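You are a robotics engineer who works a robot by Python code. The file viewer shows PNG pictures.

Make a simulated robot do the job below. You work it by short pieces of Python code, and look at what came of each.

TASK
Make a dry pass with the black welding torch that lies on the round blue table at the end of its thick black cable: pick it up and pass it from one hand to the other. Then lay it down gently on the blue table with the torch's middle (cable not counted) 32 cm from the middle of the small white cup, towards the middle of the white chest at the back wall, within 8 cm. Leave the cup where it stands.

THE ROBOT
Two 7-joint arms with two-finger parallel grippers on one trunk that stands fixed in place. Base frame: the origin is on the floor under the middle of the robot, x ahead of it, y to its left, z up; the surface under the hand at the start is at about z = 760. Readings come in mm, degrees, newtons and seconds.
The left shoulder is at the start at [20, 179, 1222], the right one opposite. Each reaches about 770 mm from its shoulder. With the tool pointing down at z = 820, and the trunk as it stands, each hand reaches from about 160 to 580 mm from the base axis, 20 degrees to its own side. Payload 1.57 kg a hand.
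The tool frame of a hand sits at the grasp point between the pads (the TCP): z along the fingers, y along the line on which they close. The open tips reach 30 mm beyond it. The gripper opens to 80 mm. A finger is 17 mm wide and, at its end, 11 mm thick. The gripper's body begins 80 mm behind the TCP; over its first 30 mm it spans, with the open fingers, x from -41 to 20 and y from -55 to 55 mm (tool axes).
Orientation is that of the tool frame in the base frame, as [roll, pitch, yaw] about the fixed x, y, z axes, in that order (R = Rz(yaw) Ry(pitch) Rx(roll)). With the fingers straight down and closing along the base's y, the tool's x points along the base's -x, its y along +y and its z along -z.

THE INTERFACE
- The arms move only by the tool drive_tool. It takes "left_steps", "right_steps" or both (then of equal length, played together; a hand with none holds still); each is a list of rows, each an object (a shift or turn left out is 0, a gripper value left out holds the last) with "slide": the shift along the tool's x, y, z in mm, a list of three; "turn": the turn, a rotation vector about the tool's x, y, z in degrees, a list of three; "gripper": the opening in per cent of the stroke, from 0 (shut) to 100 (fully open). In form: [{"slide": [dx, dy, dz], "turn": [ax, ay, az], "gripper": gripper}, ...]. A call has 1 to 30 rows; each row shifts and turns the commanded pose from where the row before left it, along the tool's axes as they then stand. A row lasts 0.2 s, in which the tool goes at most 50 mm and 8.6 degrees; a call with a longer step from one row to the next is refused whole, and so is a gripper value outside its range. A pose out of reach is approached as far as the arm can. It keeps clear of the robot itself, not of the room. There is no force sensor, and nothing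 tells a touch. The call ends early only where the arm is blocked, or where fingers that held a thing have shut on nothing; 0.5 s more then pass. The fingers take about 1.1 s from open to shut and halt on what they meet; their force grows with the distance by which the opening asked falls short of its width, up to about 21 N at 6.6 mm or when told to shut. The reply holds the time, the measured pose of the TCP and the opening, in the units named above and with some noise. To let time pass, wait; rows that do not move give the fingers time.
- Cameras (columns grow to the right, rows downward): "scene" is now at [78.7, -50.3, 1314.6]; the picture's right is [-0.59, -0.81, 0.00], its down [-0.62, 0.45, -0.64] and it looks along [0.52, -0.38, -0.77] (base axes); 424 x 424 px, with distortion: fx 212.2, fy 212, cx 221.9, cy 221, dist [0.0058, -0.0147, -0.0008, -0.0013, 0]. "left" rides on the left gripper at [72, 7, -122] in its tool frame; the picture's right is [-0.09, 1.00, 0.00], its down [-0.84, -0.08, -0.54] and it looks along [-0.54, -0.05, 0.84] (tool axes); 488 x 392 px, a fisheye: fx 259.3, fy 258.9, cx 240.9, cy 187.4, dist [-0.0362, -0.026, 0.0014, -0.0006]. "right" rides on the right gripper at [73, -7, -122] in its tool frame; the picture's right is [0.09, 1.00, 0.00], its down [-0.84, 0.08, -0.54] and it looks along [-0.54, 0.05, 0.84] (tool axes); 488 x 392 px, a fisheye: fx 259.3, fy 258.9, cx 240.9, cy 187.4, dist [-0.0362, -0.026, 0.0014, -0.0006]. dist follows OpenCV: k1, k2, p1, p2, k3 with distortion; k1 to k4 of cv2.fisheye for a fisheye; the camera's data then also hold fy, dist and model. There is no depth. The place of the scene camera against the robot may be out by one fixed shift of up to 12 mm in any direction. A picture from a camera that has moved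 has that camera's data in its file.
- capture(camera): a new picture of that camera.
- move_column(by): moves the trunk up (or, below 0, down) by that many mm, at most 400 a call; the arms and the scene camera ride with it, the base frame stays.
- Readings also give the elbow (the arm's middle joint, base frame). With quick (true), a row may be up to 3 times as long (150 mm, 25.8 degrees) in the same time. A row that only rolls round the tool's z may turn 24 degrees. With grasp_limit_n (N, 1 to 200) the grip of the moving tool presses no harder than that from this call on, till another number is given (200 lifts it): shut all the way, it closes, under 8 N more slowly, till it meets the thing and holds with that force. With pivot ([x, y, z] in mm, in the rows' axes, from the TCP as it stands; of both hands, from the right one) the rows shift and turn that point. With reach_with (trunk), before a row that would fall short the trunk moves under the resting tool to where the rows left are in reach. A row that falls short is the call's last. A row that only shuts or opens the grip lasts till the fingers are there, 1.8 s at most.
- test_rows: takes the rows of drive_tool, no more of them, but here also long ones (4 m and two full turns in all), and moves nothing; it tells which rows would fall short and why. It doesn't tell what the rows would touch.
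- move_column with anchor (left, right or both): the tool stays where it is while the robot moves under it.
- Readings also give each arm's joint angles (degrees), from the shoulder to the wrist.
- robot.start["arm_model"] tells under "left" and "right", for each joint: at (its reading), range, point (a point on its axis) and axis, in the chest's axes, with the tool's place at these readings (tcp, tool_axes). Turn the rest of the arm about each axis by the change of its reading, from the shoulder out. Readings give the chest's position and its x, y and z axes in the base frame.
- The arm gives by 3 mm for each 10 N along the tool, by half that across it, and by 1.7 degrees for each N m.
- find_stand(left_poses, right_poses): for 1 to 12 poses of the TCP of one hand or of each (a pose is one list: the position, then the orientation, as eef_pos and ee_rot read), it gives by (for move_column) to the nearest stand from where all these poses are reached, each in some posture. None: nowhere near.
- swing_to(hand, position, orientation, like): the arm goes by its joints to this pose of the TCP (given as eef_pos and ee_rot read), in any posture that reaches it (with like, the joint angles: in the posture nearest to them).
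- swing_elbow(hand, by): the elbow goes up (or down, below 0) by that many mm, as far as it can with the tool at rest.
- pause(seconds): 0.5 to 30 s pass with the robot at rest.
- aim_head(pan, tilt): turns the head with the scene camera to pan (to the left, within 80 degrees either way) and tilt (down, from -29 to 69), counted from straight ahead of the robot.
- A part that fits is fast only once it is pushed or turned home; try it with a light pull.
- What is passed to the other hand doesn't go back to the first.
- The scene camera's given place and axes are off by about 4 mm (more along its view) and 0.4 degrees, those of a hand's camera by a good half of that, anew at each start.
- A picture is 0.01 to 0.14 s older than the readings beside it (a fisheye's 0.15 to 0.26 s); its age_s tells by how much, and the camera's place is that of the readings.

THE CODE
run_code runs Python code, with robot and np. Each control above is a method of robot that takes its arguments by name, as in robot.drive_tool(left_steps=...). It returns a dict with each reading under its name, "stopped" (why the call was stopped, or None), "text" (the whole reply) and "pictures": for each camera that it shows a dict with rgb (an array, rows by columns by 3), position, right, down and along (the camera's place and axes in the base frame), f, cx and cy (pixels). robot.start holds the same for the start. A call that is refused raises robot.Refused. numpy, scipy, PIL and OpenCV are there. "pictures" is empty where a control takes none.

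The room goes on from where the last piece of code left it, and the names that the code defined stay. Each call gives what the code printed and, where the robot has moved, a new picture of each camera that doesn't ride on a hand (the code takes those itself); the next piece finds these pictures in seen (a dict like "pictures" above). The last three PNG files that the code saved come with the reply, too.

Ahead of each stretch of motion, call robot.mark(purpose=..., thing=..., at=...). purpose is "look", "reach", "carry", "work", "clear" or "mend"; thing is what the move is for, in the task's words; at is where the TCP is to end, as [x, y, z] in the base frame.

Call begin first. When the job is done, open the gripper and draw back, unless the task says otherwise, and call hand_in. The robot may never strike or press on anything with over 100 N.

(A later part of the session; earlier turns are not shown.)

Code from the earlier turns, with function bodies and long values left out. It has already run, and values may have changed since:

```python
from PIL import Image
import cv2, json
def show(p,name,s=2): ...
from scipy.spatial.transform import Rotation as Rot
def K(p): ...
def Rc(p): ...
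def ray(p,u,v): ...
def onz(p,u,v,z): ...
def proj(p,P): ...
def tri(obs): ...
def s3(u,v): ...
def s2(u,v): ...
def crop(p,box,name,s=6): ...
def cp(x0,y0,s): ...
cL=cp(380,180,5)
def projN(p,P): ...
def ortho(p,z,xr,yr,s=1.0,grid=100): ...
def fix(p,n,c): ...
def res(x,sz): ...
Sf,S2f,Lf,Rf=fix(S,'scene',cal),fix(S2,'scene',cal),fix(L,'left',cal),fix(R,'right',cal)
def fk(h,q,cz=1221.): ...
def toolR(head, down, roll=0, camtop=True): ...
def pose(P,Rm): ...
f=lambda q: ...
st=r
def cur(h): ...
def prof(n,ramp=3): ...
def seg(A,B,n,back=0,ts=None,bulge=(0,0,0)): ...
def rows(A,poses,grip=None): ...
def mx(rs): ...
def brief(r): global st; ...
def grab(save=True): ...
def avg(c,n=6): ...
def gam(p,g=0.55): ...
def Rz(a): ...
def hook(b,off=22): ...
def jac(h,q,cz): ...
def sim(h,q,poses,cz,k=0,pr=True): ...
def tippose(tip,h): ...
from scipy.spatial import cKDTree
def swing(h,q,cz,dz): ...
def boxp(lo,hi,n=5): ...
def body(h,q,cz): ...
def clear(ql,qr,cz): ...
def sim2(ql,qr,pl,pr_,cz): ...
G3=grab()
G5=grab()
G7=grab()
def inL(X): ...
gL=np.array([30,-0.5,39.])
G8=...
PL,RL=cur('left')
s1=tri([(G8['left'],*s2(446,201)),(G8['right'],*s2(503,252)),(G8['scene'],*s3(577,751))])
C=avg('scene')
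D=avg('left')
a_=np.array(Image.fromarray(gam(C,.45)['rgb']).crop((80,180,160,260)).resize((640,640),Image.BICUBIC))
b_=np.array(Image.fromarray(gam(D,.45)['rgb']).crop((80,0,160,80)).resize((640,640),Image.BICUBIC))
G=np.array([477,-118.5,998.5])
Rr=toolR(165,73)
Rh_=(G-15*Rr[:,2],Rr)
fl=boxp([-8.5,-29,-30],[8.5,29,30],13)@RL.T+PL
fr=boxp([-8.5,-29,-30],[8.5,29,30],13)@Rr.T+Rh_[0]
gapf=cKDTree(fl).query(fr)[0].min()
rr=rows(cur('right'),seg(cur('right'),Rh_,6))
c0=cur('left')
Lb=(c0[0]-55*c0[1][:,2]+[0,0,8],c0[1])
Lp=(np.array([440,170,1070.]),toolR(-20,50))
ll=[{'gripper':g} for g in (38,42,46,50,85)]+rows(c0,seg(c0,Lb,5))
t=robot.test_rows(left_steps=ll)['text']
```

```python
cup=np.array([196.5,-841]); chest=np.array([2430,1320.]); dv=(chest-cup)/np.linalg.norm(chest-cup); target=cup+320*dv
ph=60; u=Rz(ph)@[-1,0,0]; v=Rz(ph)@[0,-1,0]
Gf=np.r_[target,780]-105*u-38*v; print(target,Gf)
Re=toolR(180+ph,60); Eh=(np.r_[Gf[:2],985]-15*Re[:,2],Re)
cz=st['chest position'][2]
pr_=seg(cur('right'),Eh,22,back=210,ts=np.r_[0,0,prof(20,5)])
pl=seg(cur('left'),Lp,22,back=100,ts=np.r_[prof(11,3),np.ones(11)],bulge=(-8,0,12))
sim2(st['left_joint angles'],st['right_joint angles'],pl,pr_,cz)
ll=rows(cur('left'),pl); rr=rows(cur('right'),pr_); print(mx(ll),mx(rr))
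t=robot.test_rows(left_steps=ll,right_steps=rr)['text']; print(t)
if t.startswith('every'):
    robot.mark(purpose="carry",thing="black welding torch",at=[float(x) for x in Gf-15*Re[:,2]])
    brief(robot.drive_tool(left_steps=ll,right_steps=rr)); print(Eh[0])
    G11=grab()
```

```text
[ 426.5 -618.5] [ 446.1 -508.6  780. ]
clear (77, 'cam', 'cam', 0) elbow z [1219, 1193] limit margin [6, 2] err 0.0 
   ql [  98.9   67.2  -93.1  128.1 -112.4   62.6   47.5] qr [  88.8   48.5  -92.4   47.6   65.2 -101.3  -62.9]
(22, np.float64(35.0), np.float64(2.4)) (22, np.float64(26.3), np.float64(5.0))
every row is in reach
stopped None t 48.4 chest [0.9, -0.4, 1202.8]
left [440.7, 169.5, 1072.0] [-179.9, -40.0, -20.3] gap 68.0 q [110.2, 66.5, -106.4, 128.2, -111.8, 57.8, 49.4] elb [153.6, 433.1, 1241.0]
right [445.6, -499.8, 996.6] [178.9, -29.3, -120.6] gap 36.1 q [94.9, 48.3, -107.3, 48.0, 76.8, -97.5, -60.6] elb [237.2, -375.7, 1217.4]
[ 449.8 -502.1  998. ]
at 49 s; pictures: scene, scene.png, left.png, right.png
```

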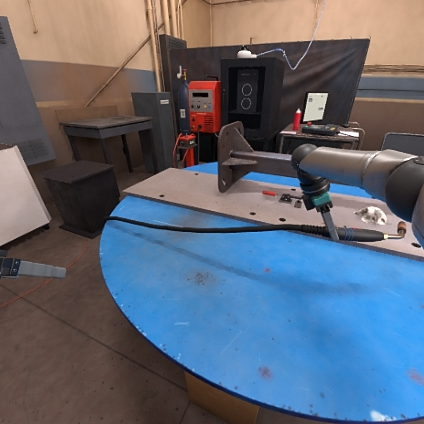

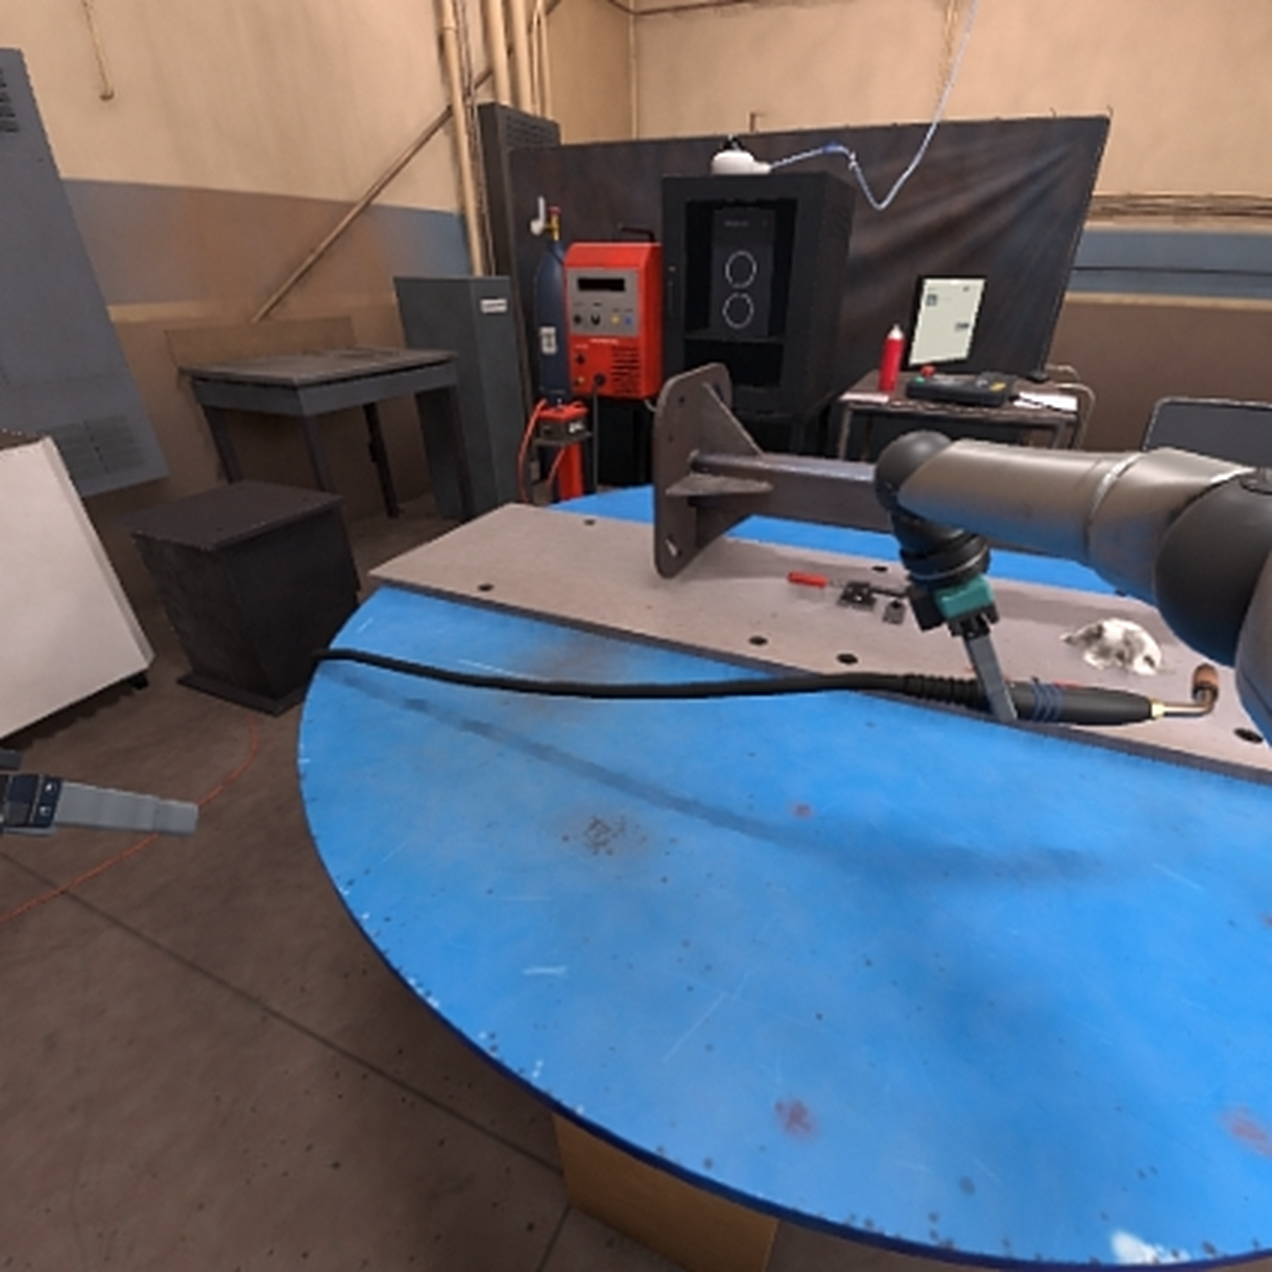

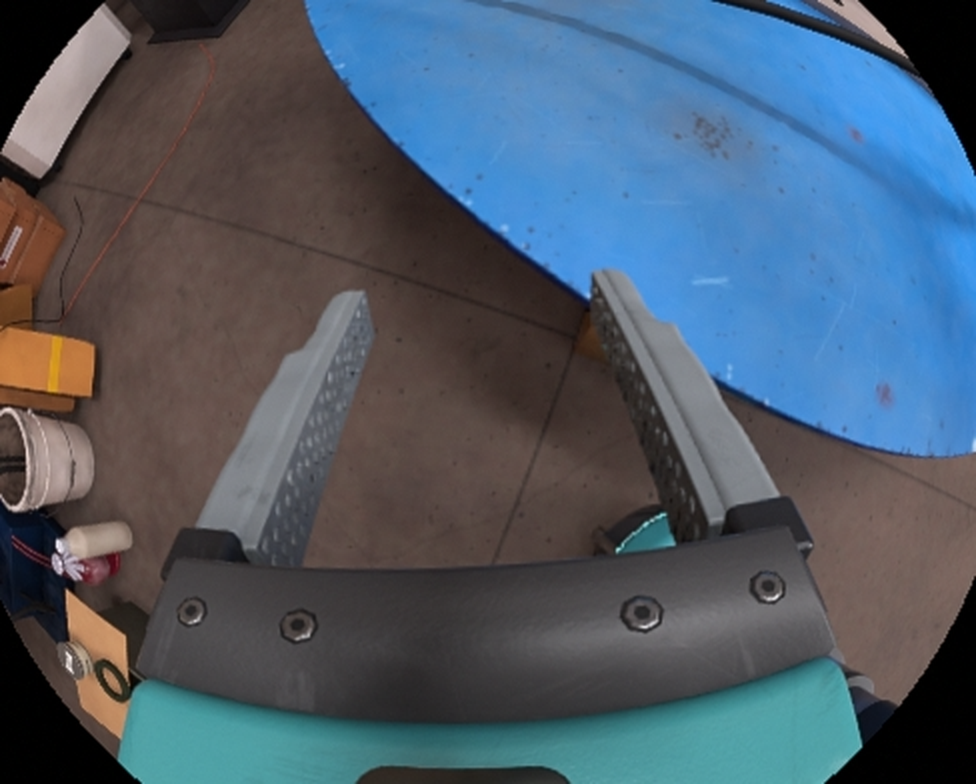

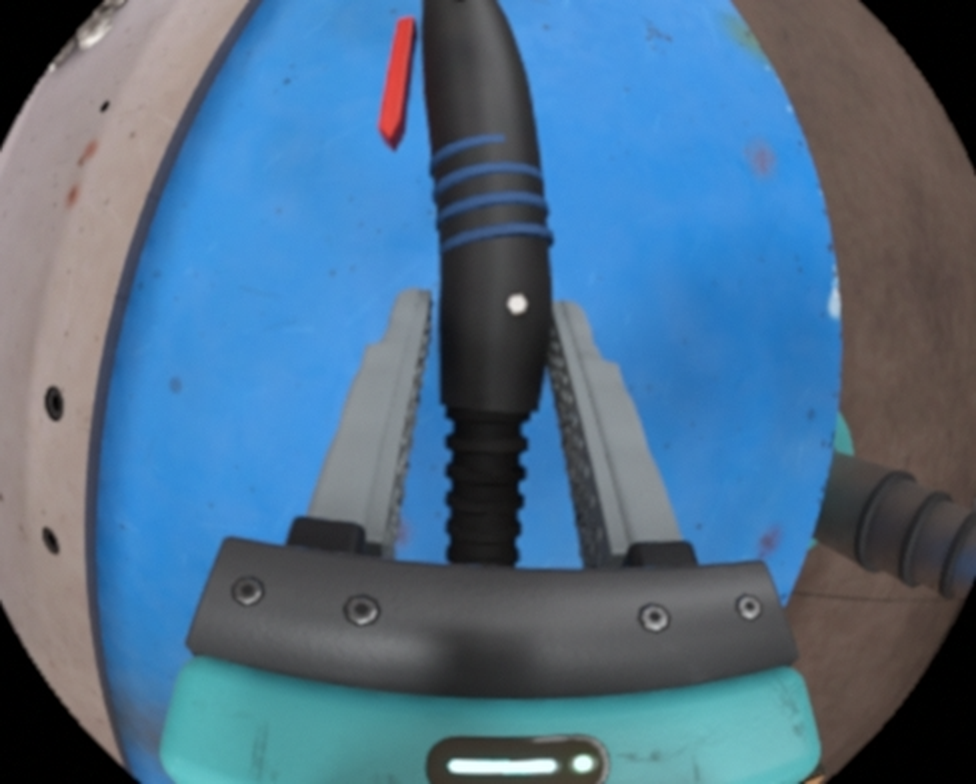

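```python
def ondist(p,uv,C,r):
    o,d=ray(p,*uv); b=d@(C-o); q=b*b-((C-o)@(C-o)-r*r); return o+d*(b+np.sqrt(max(q,0))), o+d*(b-np.sqrt(max(q,0)))
PR,RR=cur('right'); Cr=PR+15*RR[:,2]
print(Cr,'brass',ondist(G11['scene'],s3(1158,711),Cr,147),'tip',ondist(G11['scene'],s3(1205,670),Cr,305))
print('trig',tri([(G11['scene'],*s3(1057,685)),(G11['right'],*s2(395,149))]))
brief(robot.move_column(by=-125))
G12=grab()
```

```text
[ 441.6 -506.   983.5] brass (array([ 367.8, -632.9,  976.1]), array([ 310.2, -505. , 1049.4])) tip (array([ 423.4, -808.3,  947.5]), array([ 237.1, -364.8, 1160.3]))
trig (array([ 436. , -578.8,  975.6]), [3.4, 3.4])
stopped None t 51.2 chest [-0.3, 0.2, 1077.5]
left [439.9, 168.9, 947.7] [-179.8, -40.1, -20.3] gap 68.0 q [110.6, 66.5, -106.9, 128.3, -111.8, 57.7, 49.5] elb [154.9, 436.9, 1120.5]
right [445.0, -501.0, 873.7] [179.3, -29.7, -120.6] gap 35.8 q [95.7, 48.2, -109.3, 48.2, 77.4, -96.9, -60.4] elb [237.8, -379.4, 1090.1]
at 52 s; pictures: scene, scene.png, left.png, right.png
```

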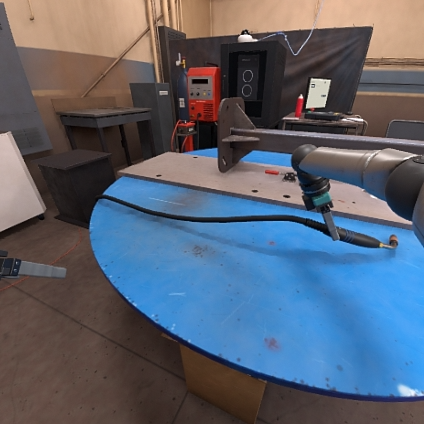

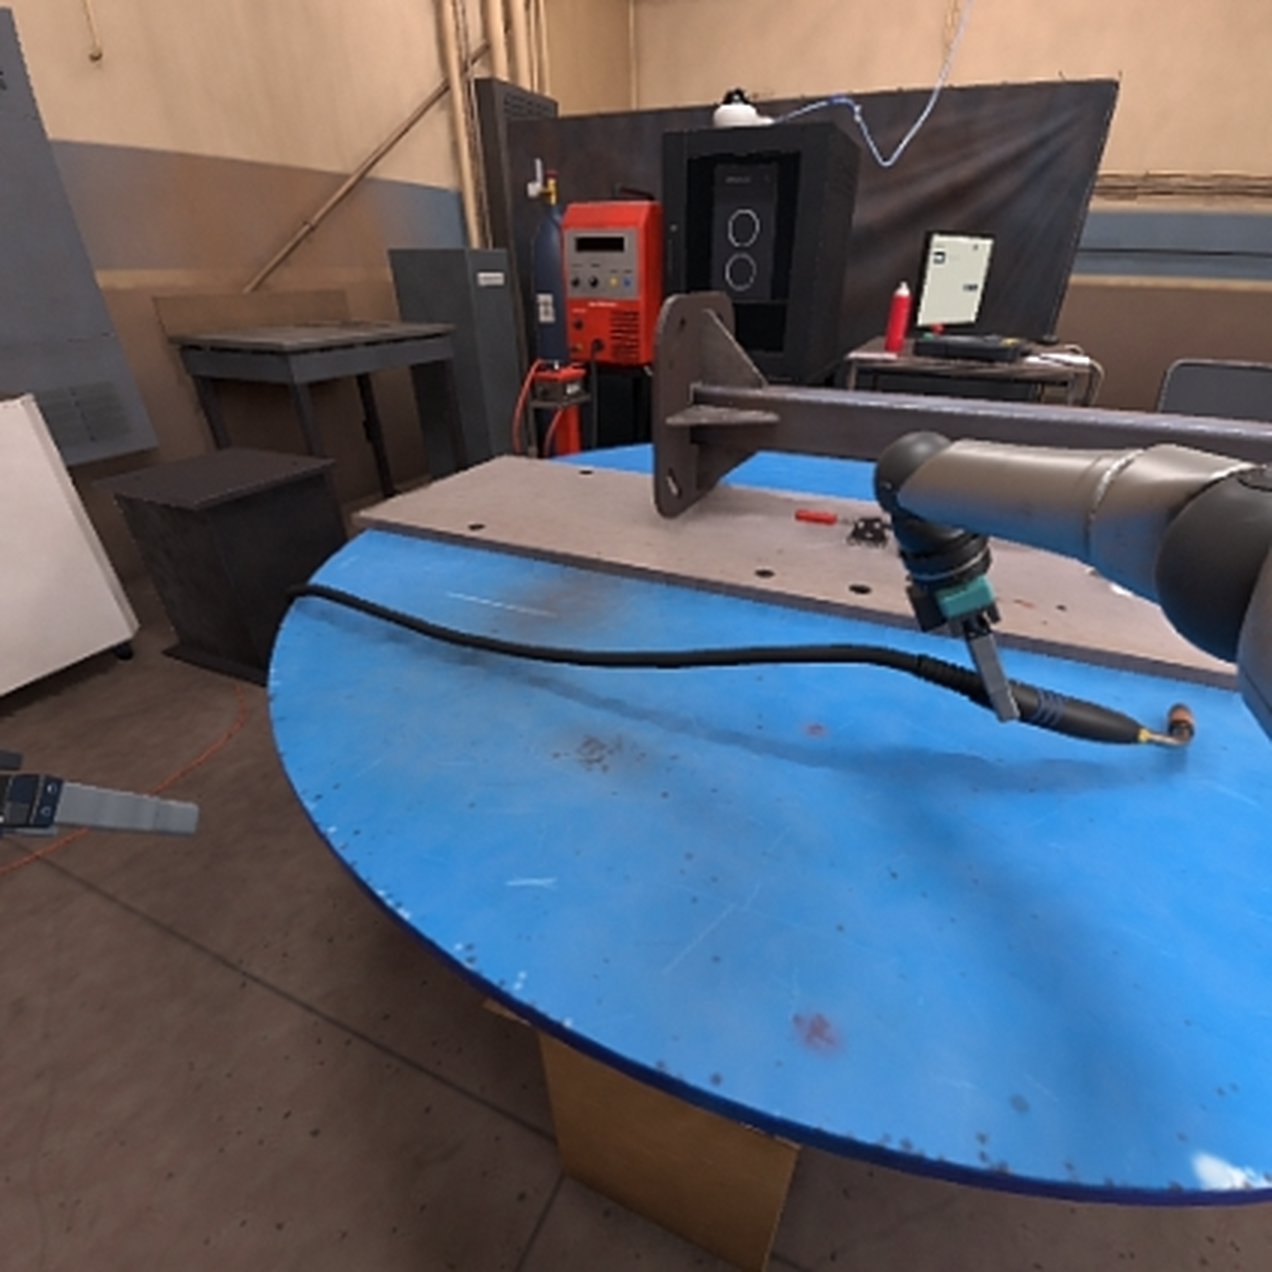

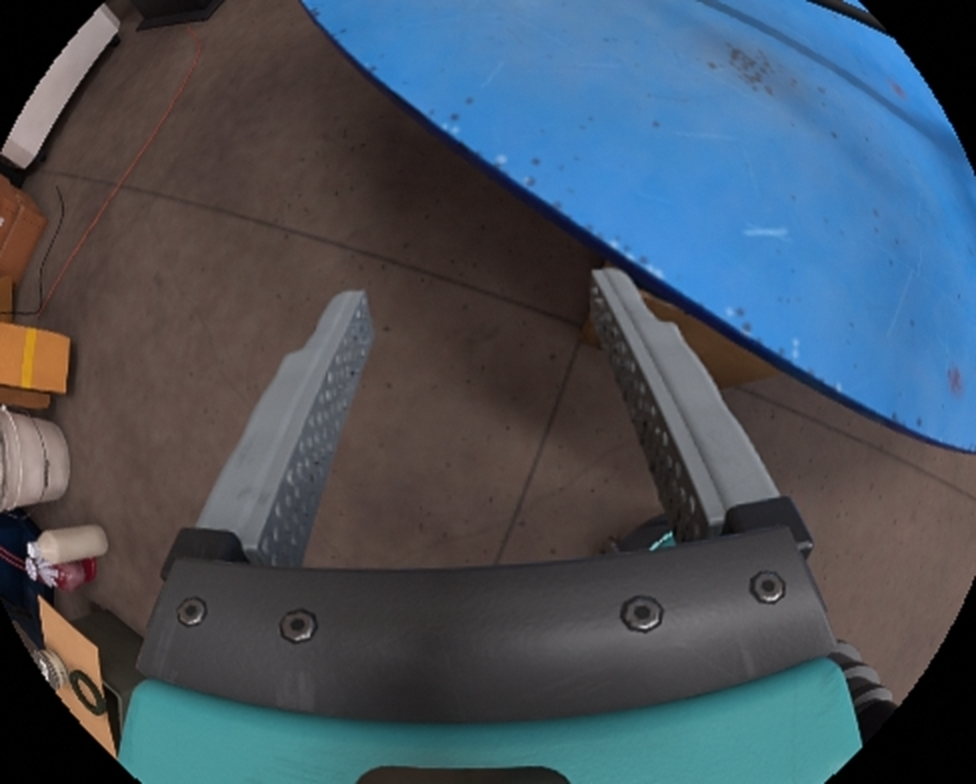

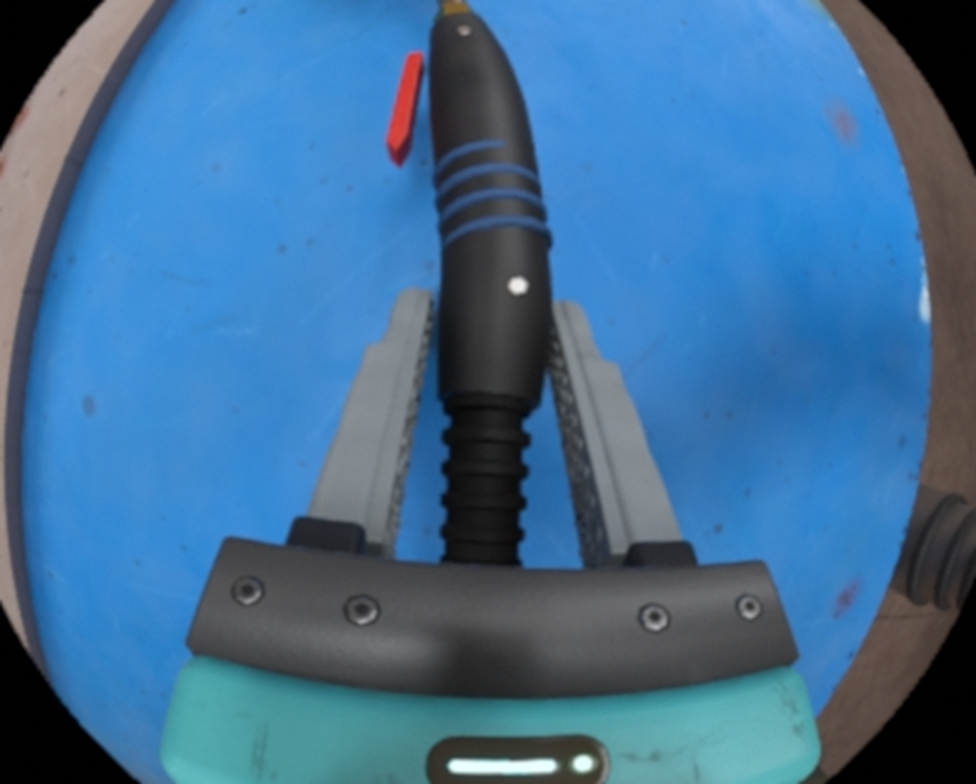

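```python
PR,RR=cur('right'); Cr=PR+15*RR[:,2]
print(Cr,'brass',tri([(G12['scene'],*s3(1144,736)),(G12['right'],*s2(455,6))]),'tip',ondist(G12['scene'],s3(1180,711),Cr,305)[0])
Ef=(np.array([448,-497,792.5]),toolR(239.5,59))
w=np.array([3,6,8,9,9,9,9,8,6,5,4,3,2,1.]); 
rr=rows(cur('right'),seg(cur('right'),Ef,14,ts=np.cumsum(w)/w.sum()))
t=robot.test_rows(right_steps=rr)['text']; print(t)
if t.startswith('every'):
    robot.mark(purpose="carry",thing="black welding torch",at=[float(x) for x in Ef[0]])
    brief(robot.drive_tool(right_steps=rr))
    G13=grab()
    crop(gam(avg('scene'),.7),(280,210,424,290),'a.png',9)
```

```text
[ 441.1 -507.3  860.7] brass (array([ 379.2, -660. ,  806.9]), [2.0, 2.0]) tip [ 421.7 -798.1  770.8]
every row is in reach
stopped None t 55.3 chest [-0.1, 0.2, 1077.8]
left [439.4, 169.2, 946.9] [-179.9, -40.1, -20.3] gap 68.0 q [110.5, 66.4, -106.9, 128.2, -111.9, 57.6, 49.6] elb [155.9, 434.5, 1122.9]
right [447.6, -498.3, 796.7] [-179.6, -31.4, -120.7] gap 35.8 q [85.0, 44.4, -108.1, 42.8, 76.1, -88.4, -57.8] elb [246.8, -364.7, 1050.7]
at 55 s; pictures: scene, left.png, right.png, a.png
```

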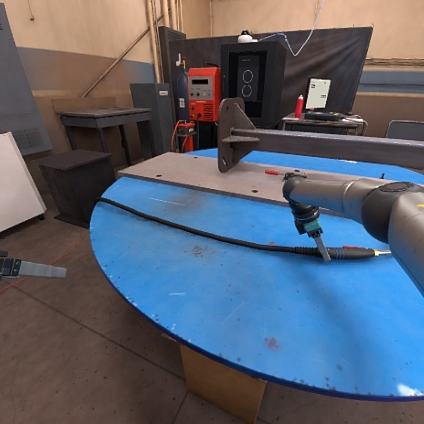

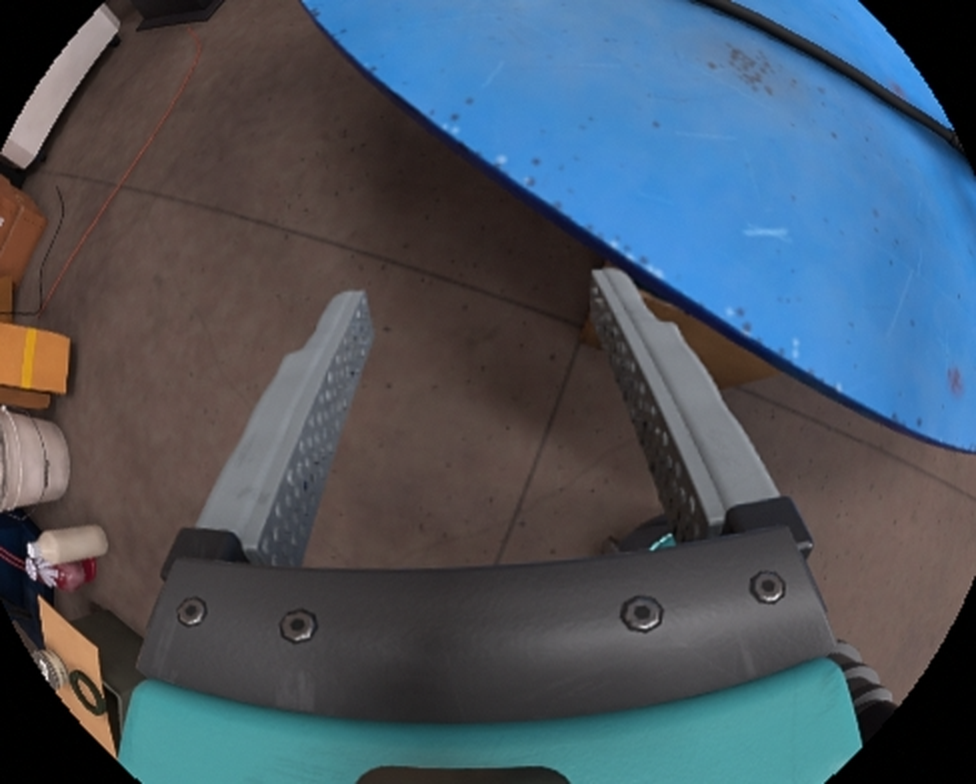

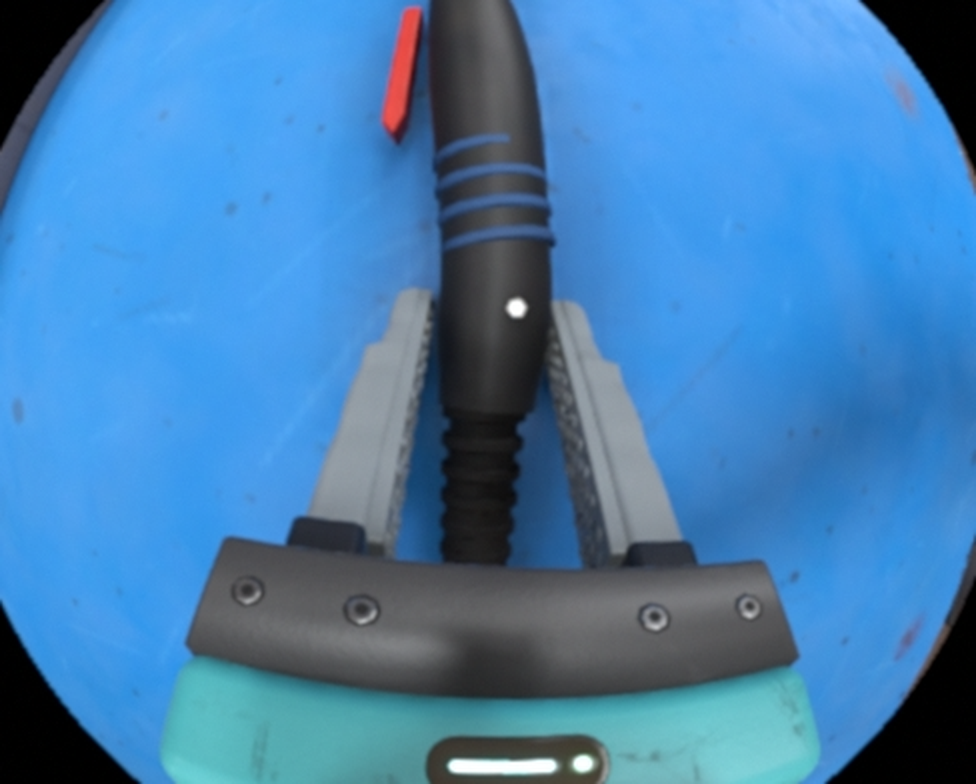

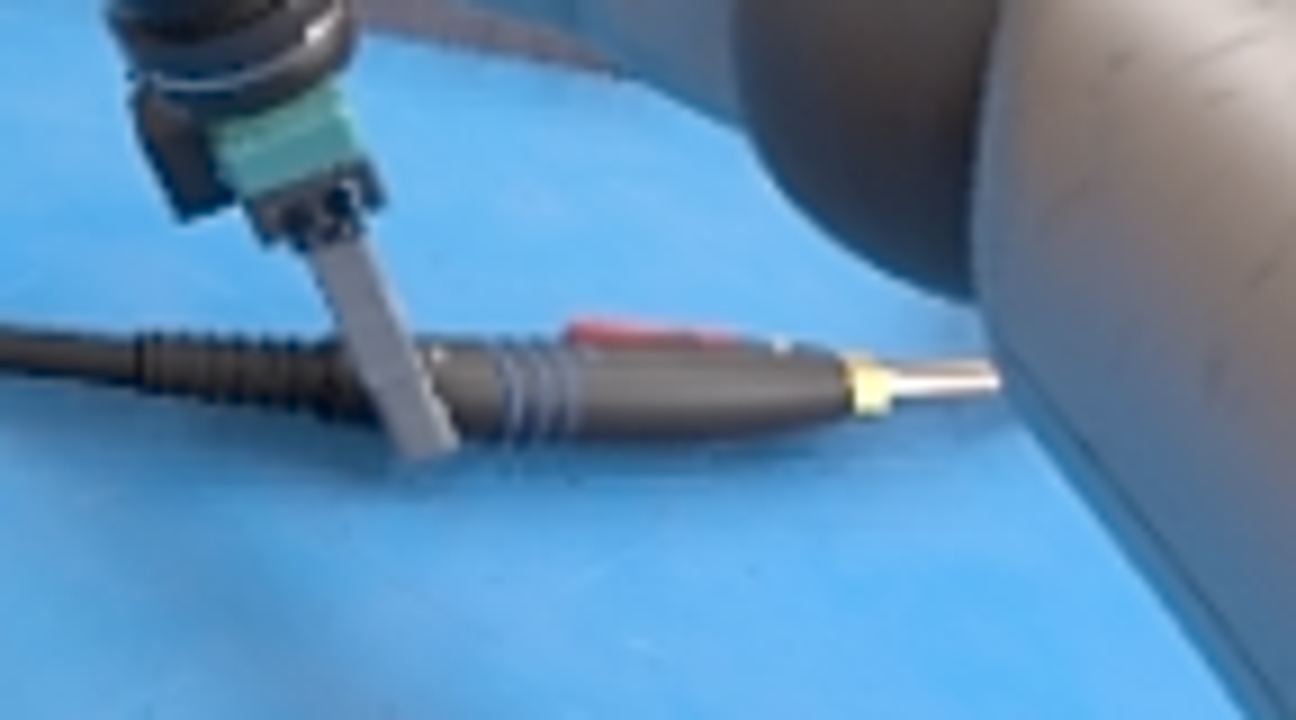

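```python
c9=cp(280,210,9)
print('screw',tri([(G13['scene'],*c9(438,354)),(G13['right'],*s2(517,307))]))
print('trig',tri([(G13['scene'],*c9(565,333)),(G13['right'],*s2(398,142))]))
PR,RR=cur('right')
# screw in the right tool frame at the handover
P9=np.array([483.0,-119.7,1013.8]);R9=Rot.from_euler('xyz',[-179.8,-16.8,164.9],degrees=True).as_matrix()
sR=R9.T@(np.array([468.8,-111.7,1010.1])-P9); print(sR,PR+RR@sR)
for x in(-8.5,8.5): 
    X=PR+RR@[x,26,30]; print(X,(proj(G13['scene'],X)-[280,210])*9+4)
```

```text
screw (array([ 433.3, -510. ,  795.4]), [0.6, 0.6])
trig (array([ 440.6, -580. ,  778. ]), [1.5, 1.5])
[14.1  4.1  8.1] [ 435.9 -510.2  797.1]
[ 421.1 -492.4  766.5] [399.5 456.6]
[ 413.7 -504.9  775.4] [453.2 441. ]
at 55 s; pictures: none, as the robot has not moved
```

```python
c0=cur('right'); Up=(np.array([420,-520,965.]),toolR(238,45))
robot.mark(purpose="clear",thing="black welding torch",at=[float(x) for x in Up[0]])
ps=[]
for t in prof(10,3):
    P,Rm=seg(c0,Up,1,ts=[t*t])[0]; P[2]=c0[0][2]+(Up[0][2]-c0[0][2])*t; ps.append((P,Rm))
rr=[{'gripper':g} for g in (38,42,46,50,100)]+rows(c0,ps)
t=robot.test_rows(right_steps=rr)['text']; print(t)
if t.startswith('every'):
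    brief(robot.drive_tool(right_steps=rr))
    G14=grab()
    im=ortho(G14['right'],778,(100,750),(-950,-250),1.6,100)
    f=lambda P:(int((-250-P[1])*1.6),int((750-P[0])*1.6))
    cv2.circle(im,f(target),4,(0,255,0),-1);cv2.circle(im,f(target),128,(0,255,0),1);cv2.circle(im,f(cup),4,(255,0,0),-1)
    Image.fromarray(im).save('a.png'); show(G14['scene'],'scene.png',3)
```

```text
every row is in reach
stopped None t 61.1 chest [0.3, 0.1, 1077.3]
left [439.8, 169.0, 946.8] [-179.9, -40.1, -20.3] gap 68.0 q [110.2, 66.4, -106.4, 128.2, -111.8, 57.8, 49.5] elb [156.4, 434.3, 1117.8]
right [420.8, -520.5, 961.8] [-180.0, -44.9, -121.8] gap 80.0 q [104.7, 48.1, -113.3, 53.2, 66.6, -110.4, -61.7] elb [230.0, -381.7, 1120.5]
at 61 s; pictures: scene, right.png, a.png, scene.png
```

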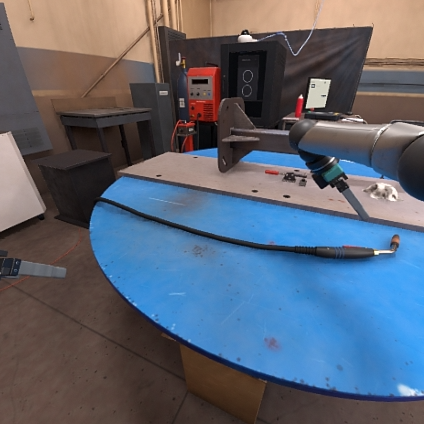

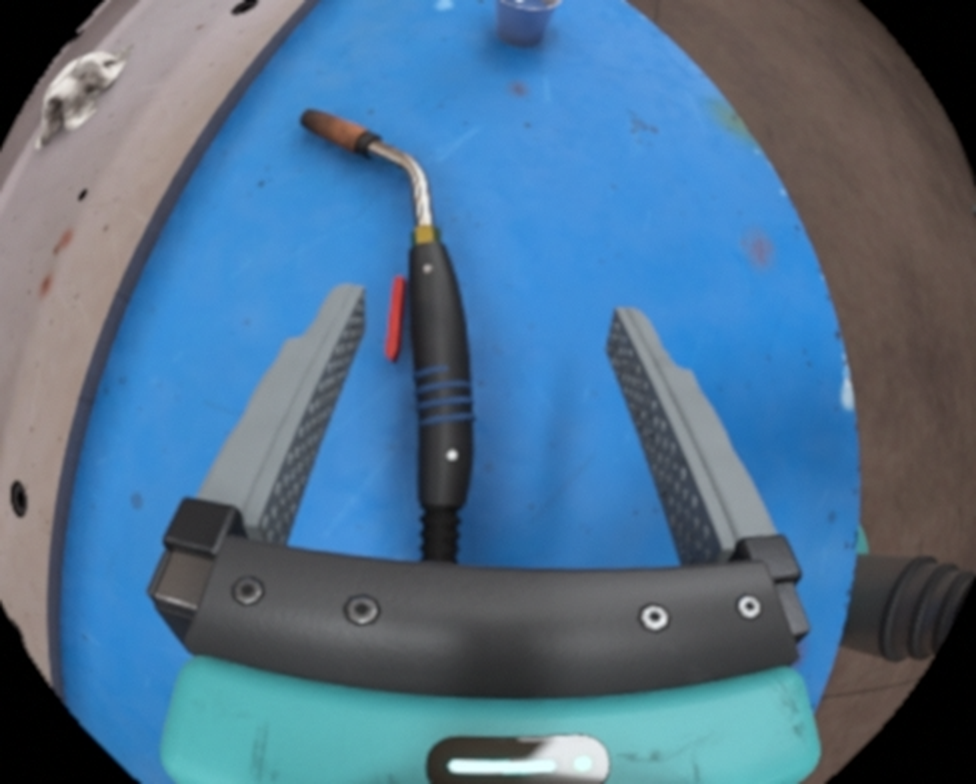

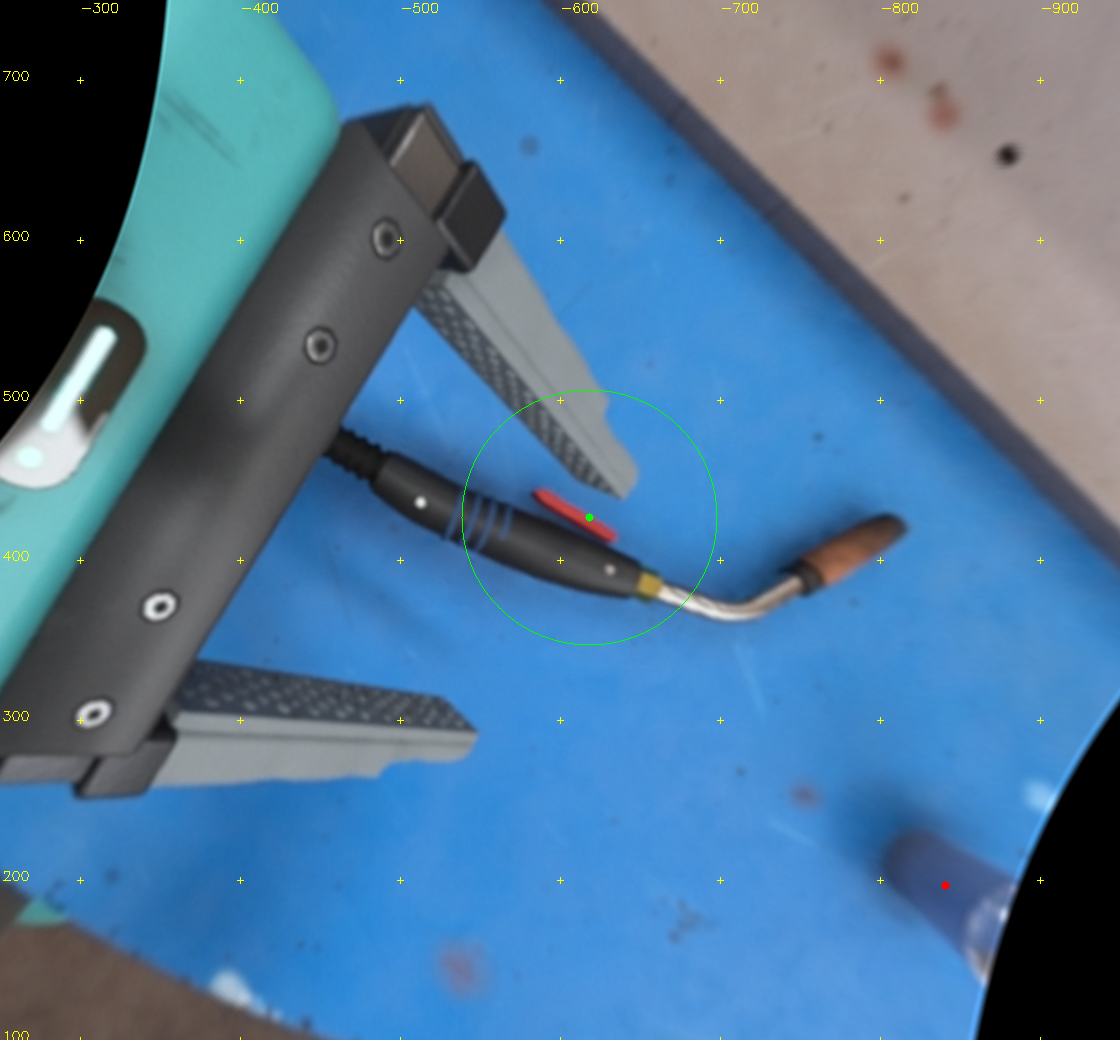

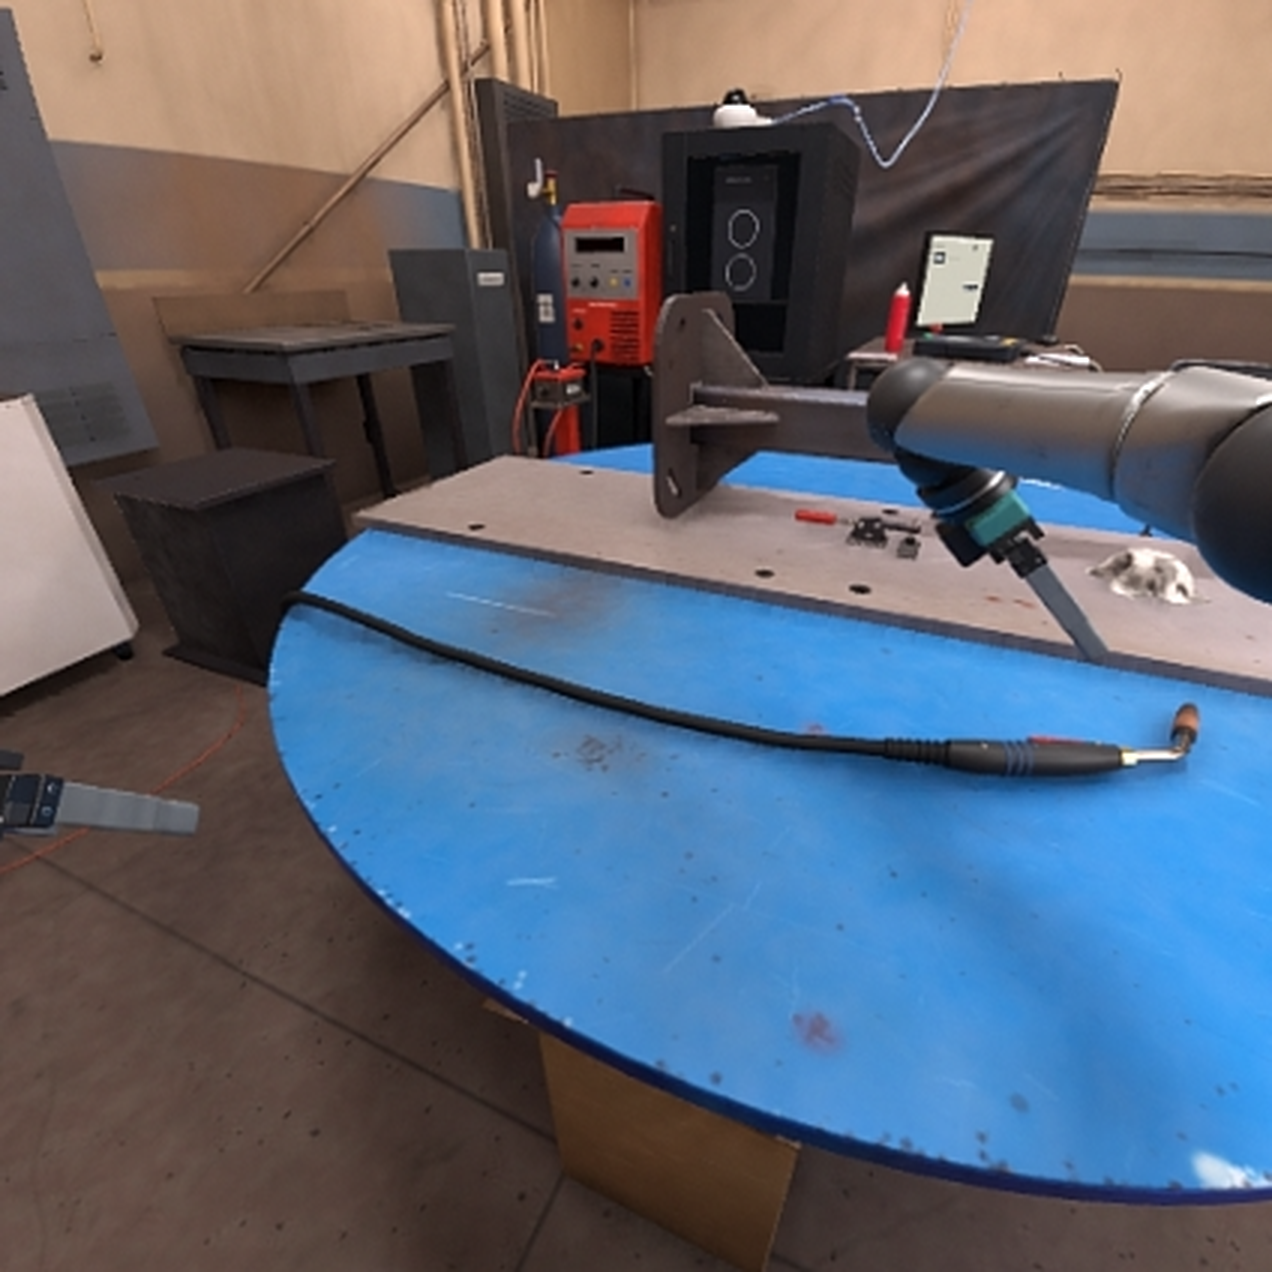

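```python
import time
time.sleep(2.5)
G15=grab(False)
print('t',robot.capture(camera='scene').get('t'))
a=cv2.cvtColor(G14['right']['rgb'],cv2.COLOR_RGB2GRAY)[45:275,140:260].astype(np.float32); b=cv2.cvtColor(G15['right']['rgb'],cv2.COLOR_RGB2GRAY)[45:275,140:260].astype(np.float32)
print('shift px',cv2.phaseCorrelate(a,b),np.abs(a-b).mean())
tip=onz(G15['right'],*s2(303,117),774)[:2]; rear=onz(G15['scene'],*s3(885,748),778)[:2]; rear2=onz(G15['right'],*s2(443,507),778)[:2]
for m in((tip+rear)/2,(tip+rear2)/2): print(m,'off target',np.linalg.norm(m-target),'from cup',np.linalg.norm(m-cup))
show(G15['right'],'right.png',2)
```

```text
t None
shift px ((-0.00110898184947672, 0.01619653306615021), 0.9744315581851536) 7.5425
[ 454.8 -623.4] off target 28.780759703425336 from cup 337.7513449769242
[ 440.6 -649.9] off target 34.41987512002183 from cup 310.0231228347517
at 61 s; pictures: right.png
```

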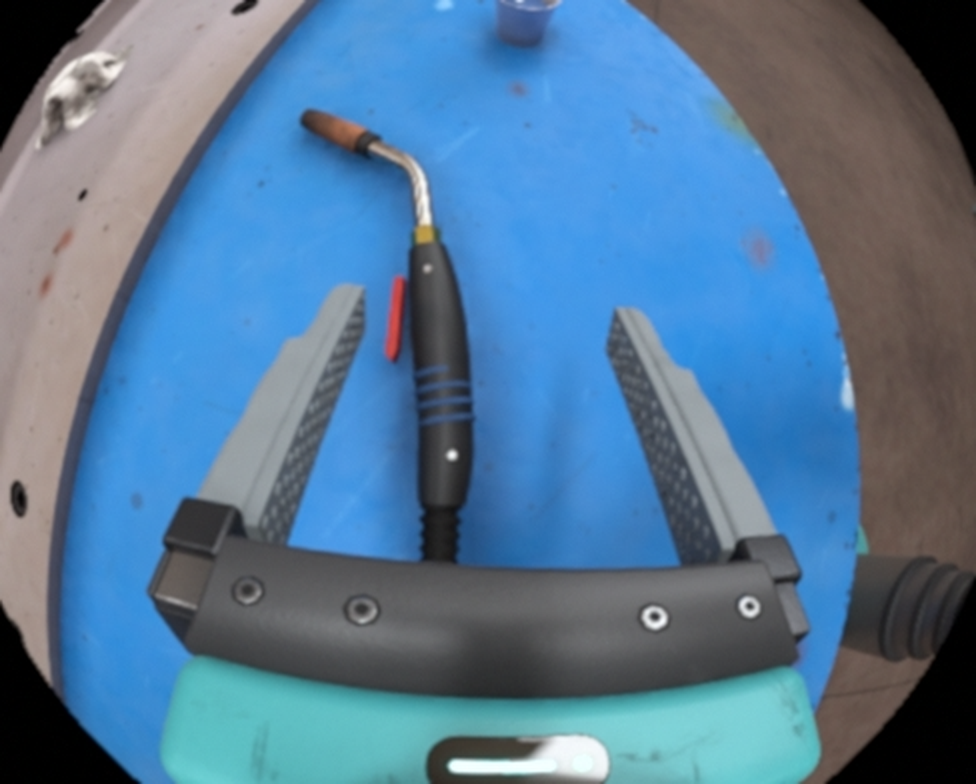

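Request:
hand_in()

```text
Handed in.
```

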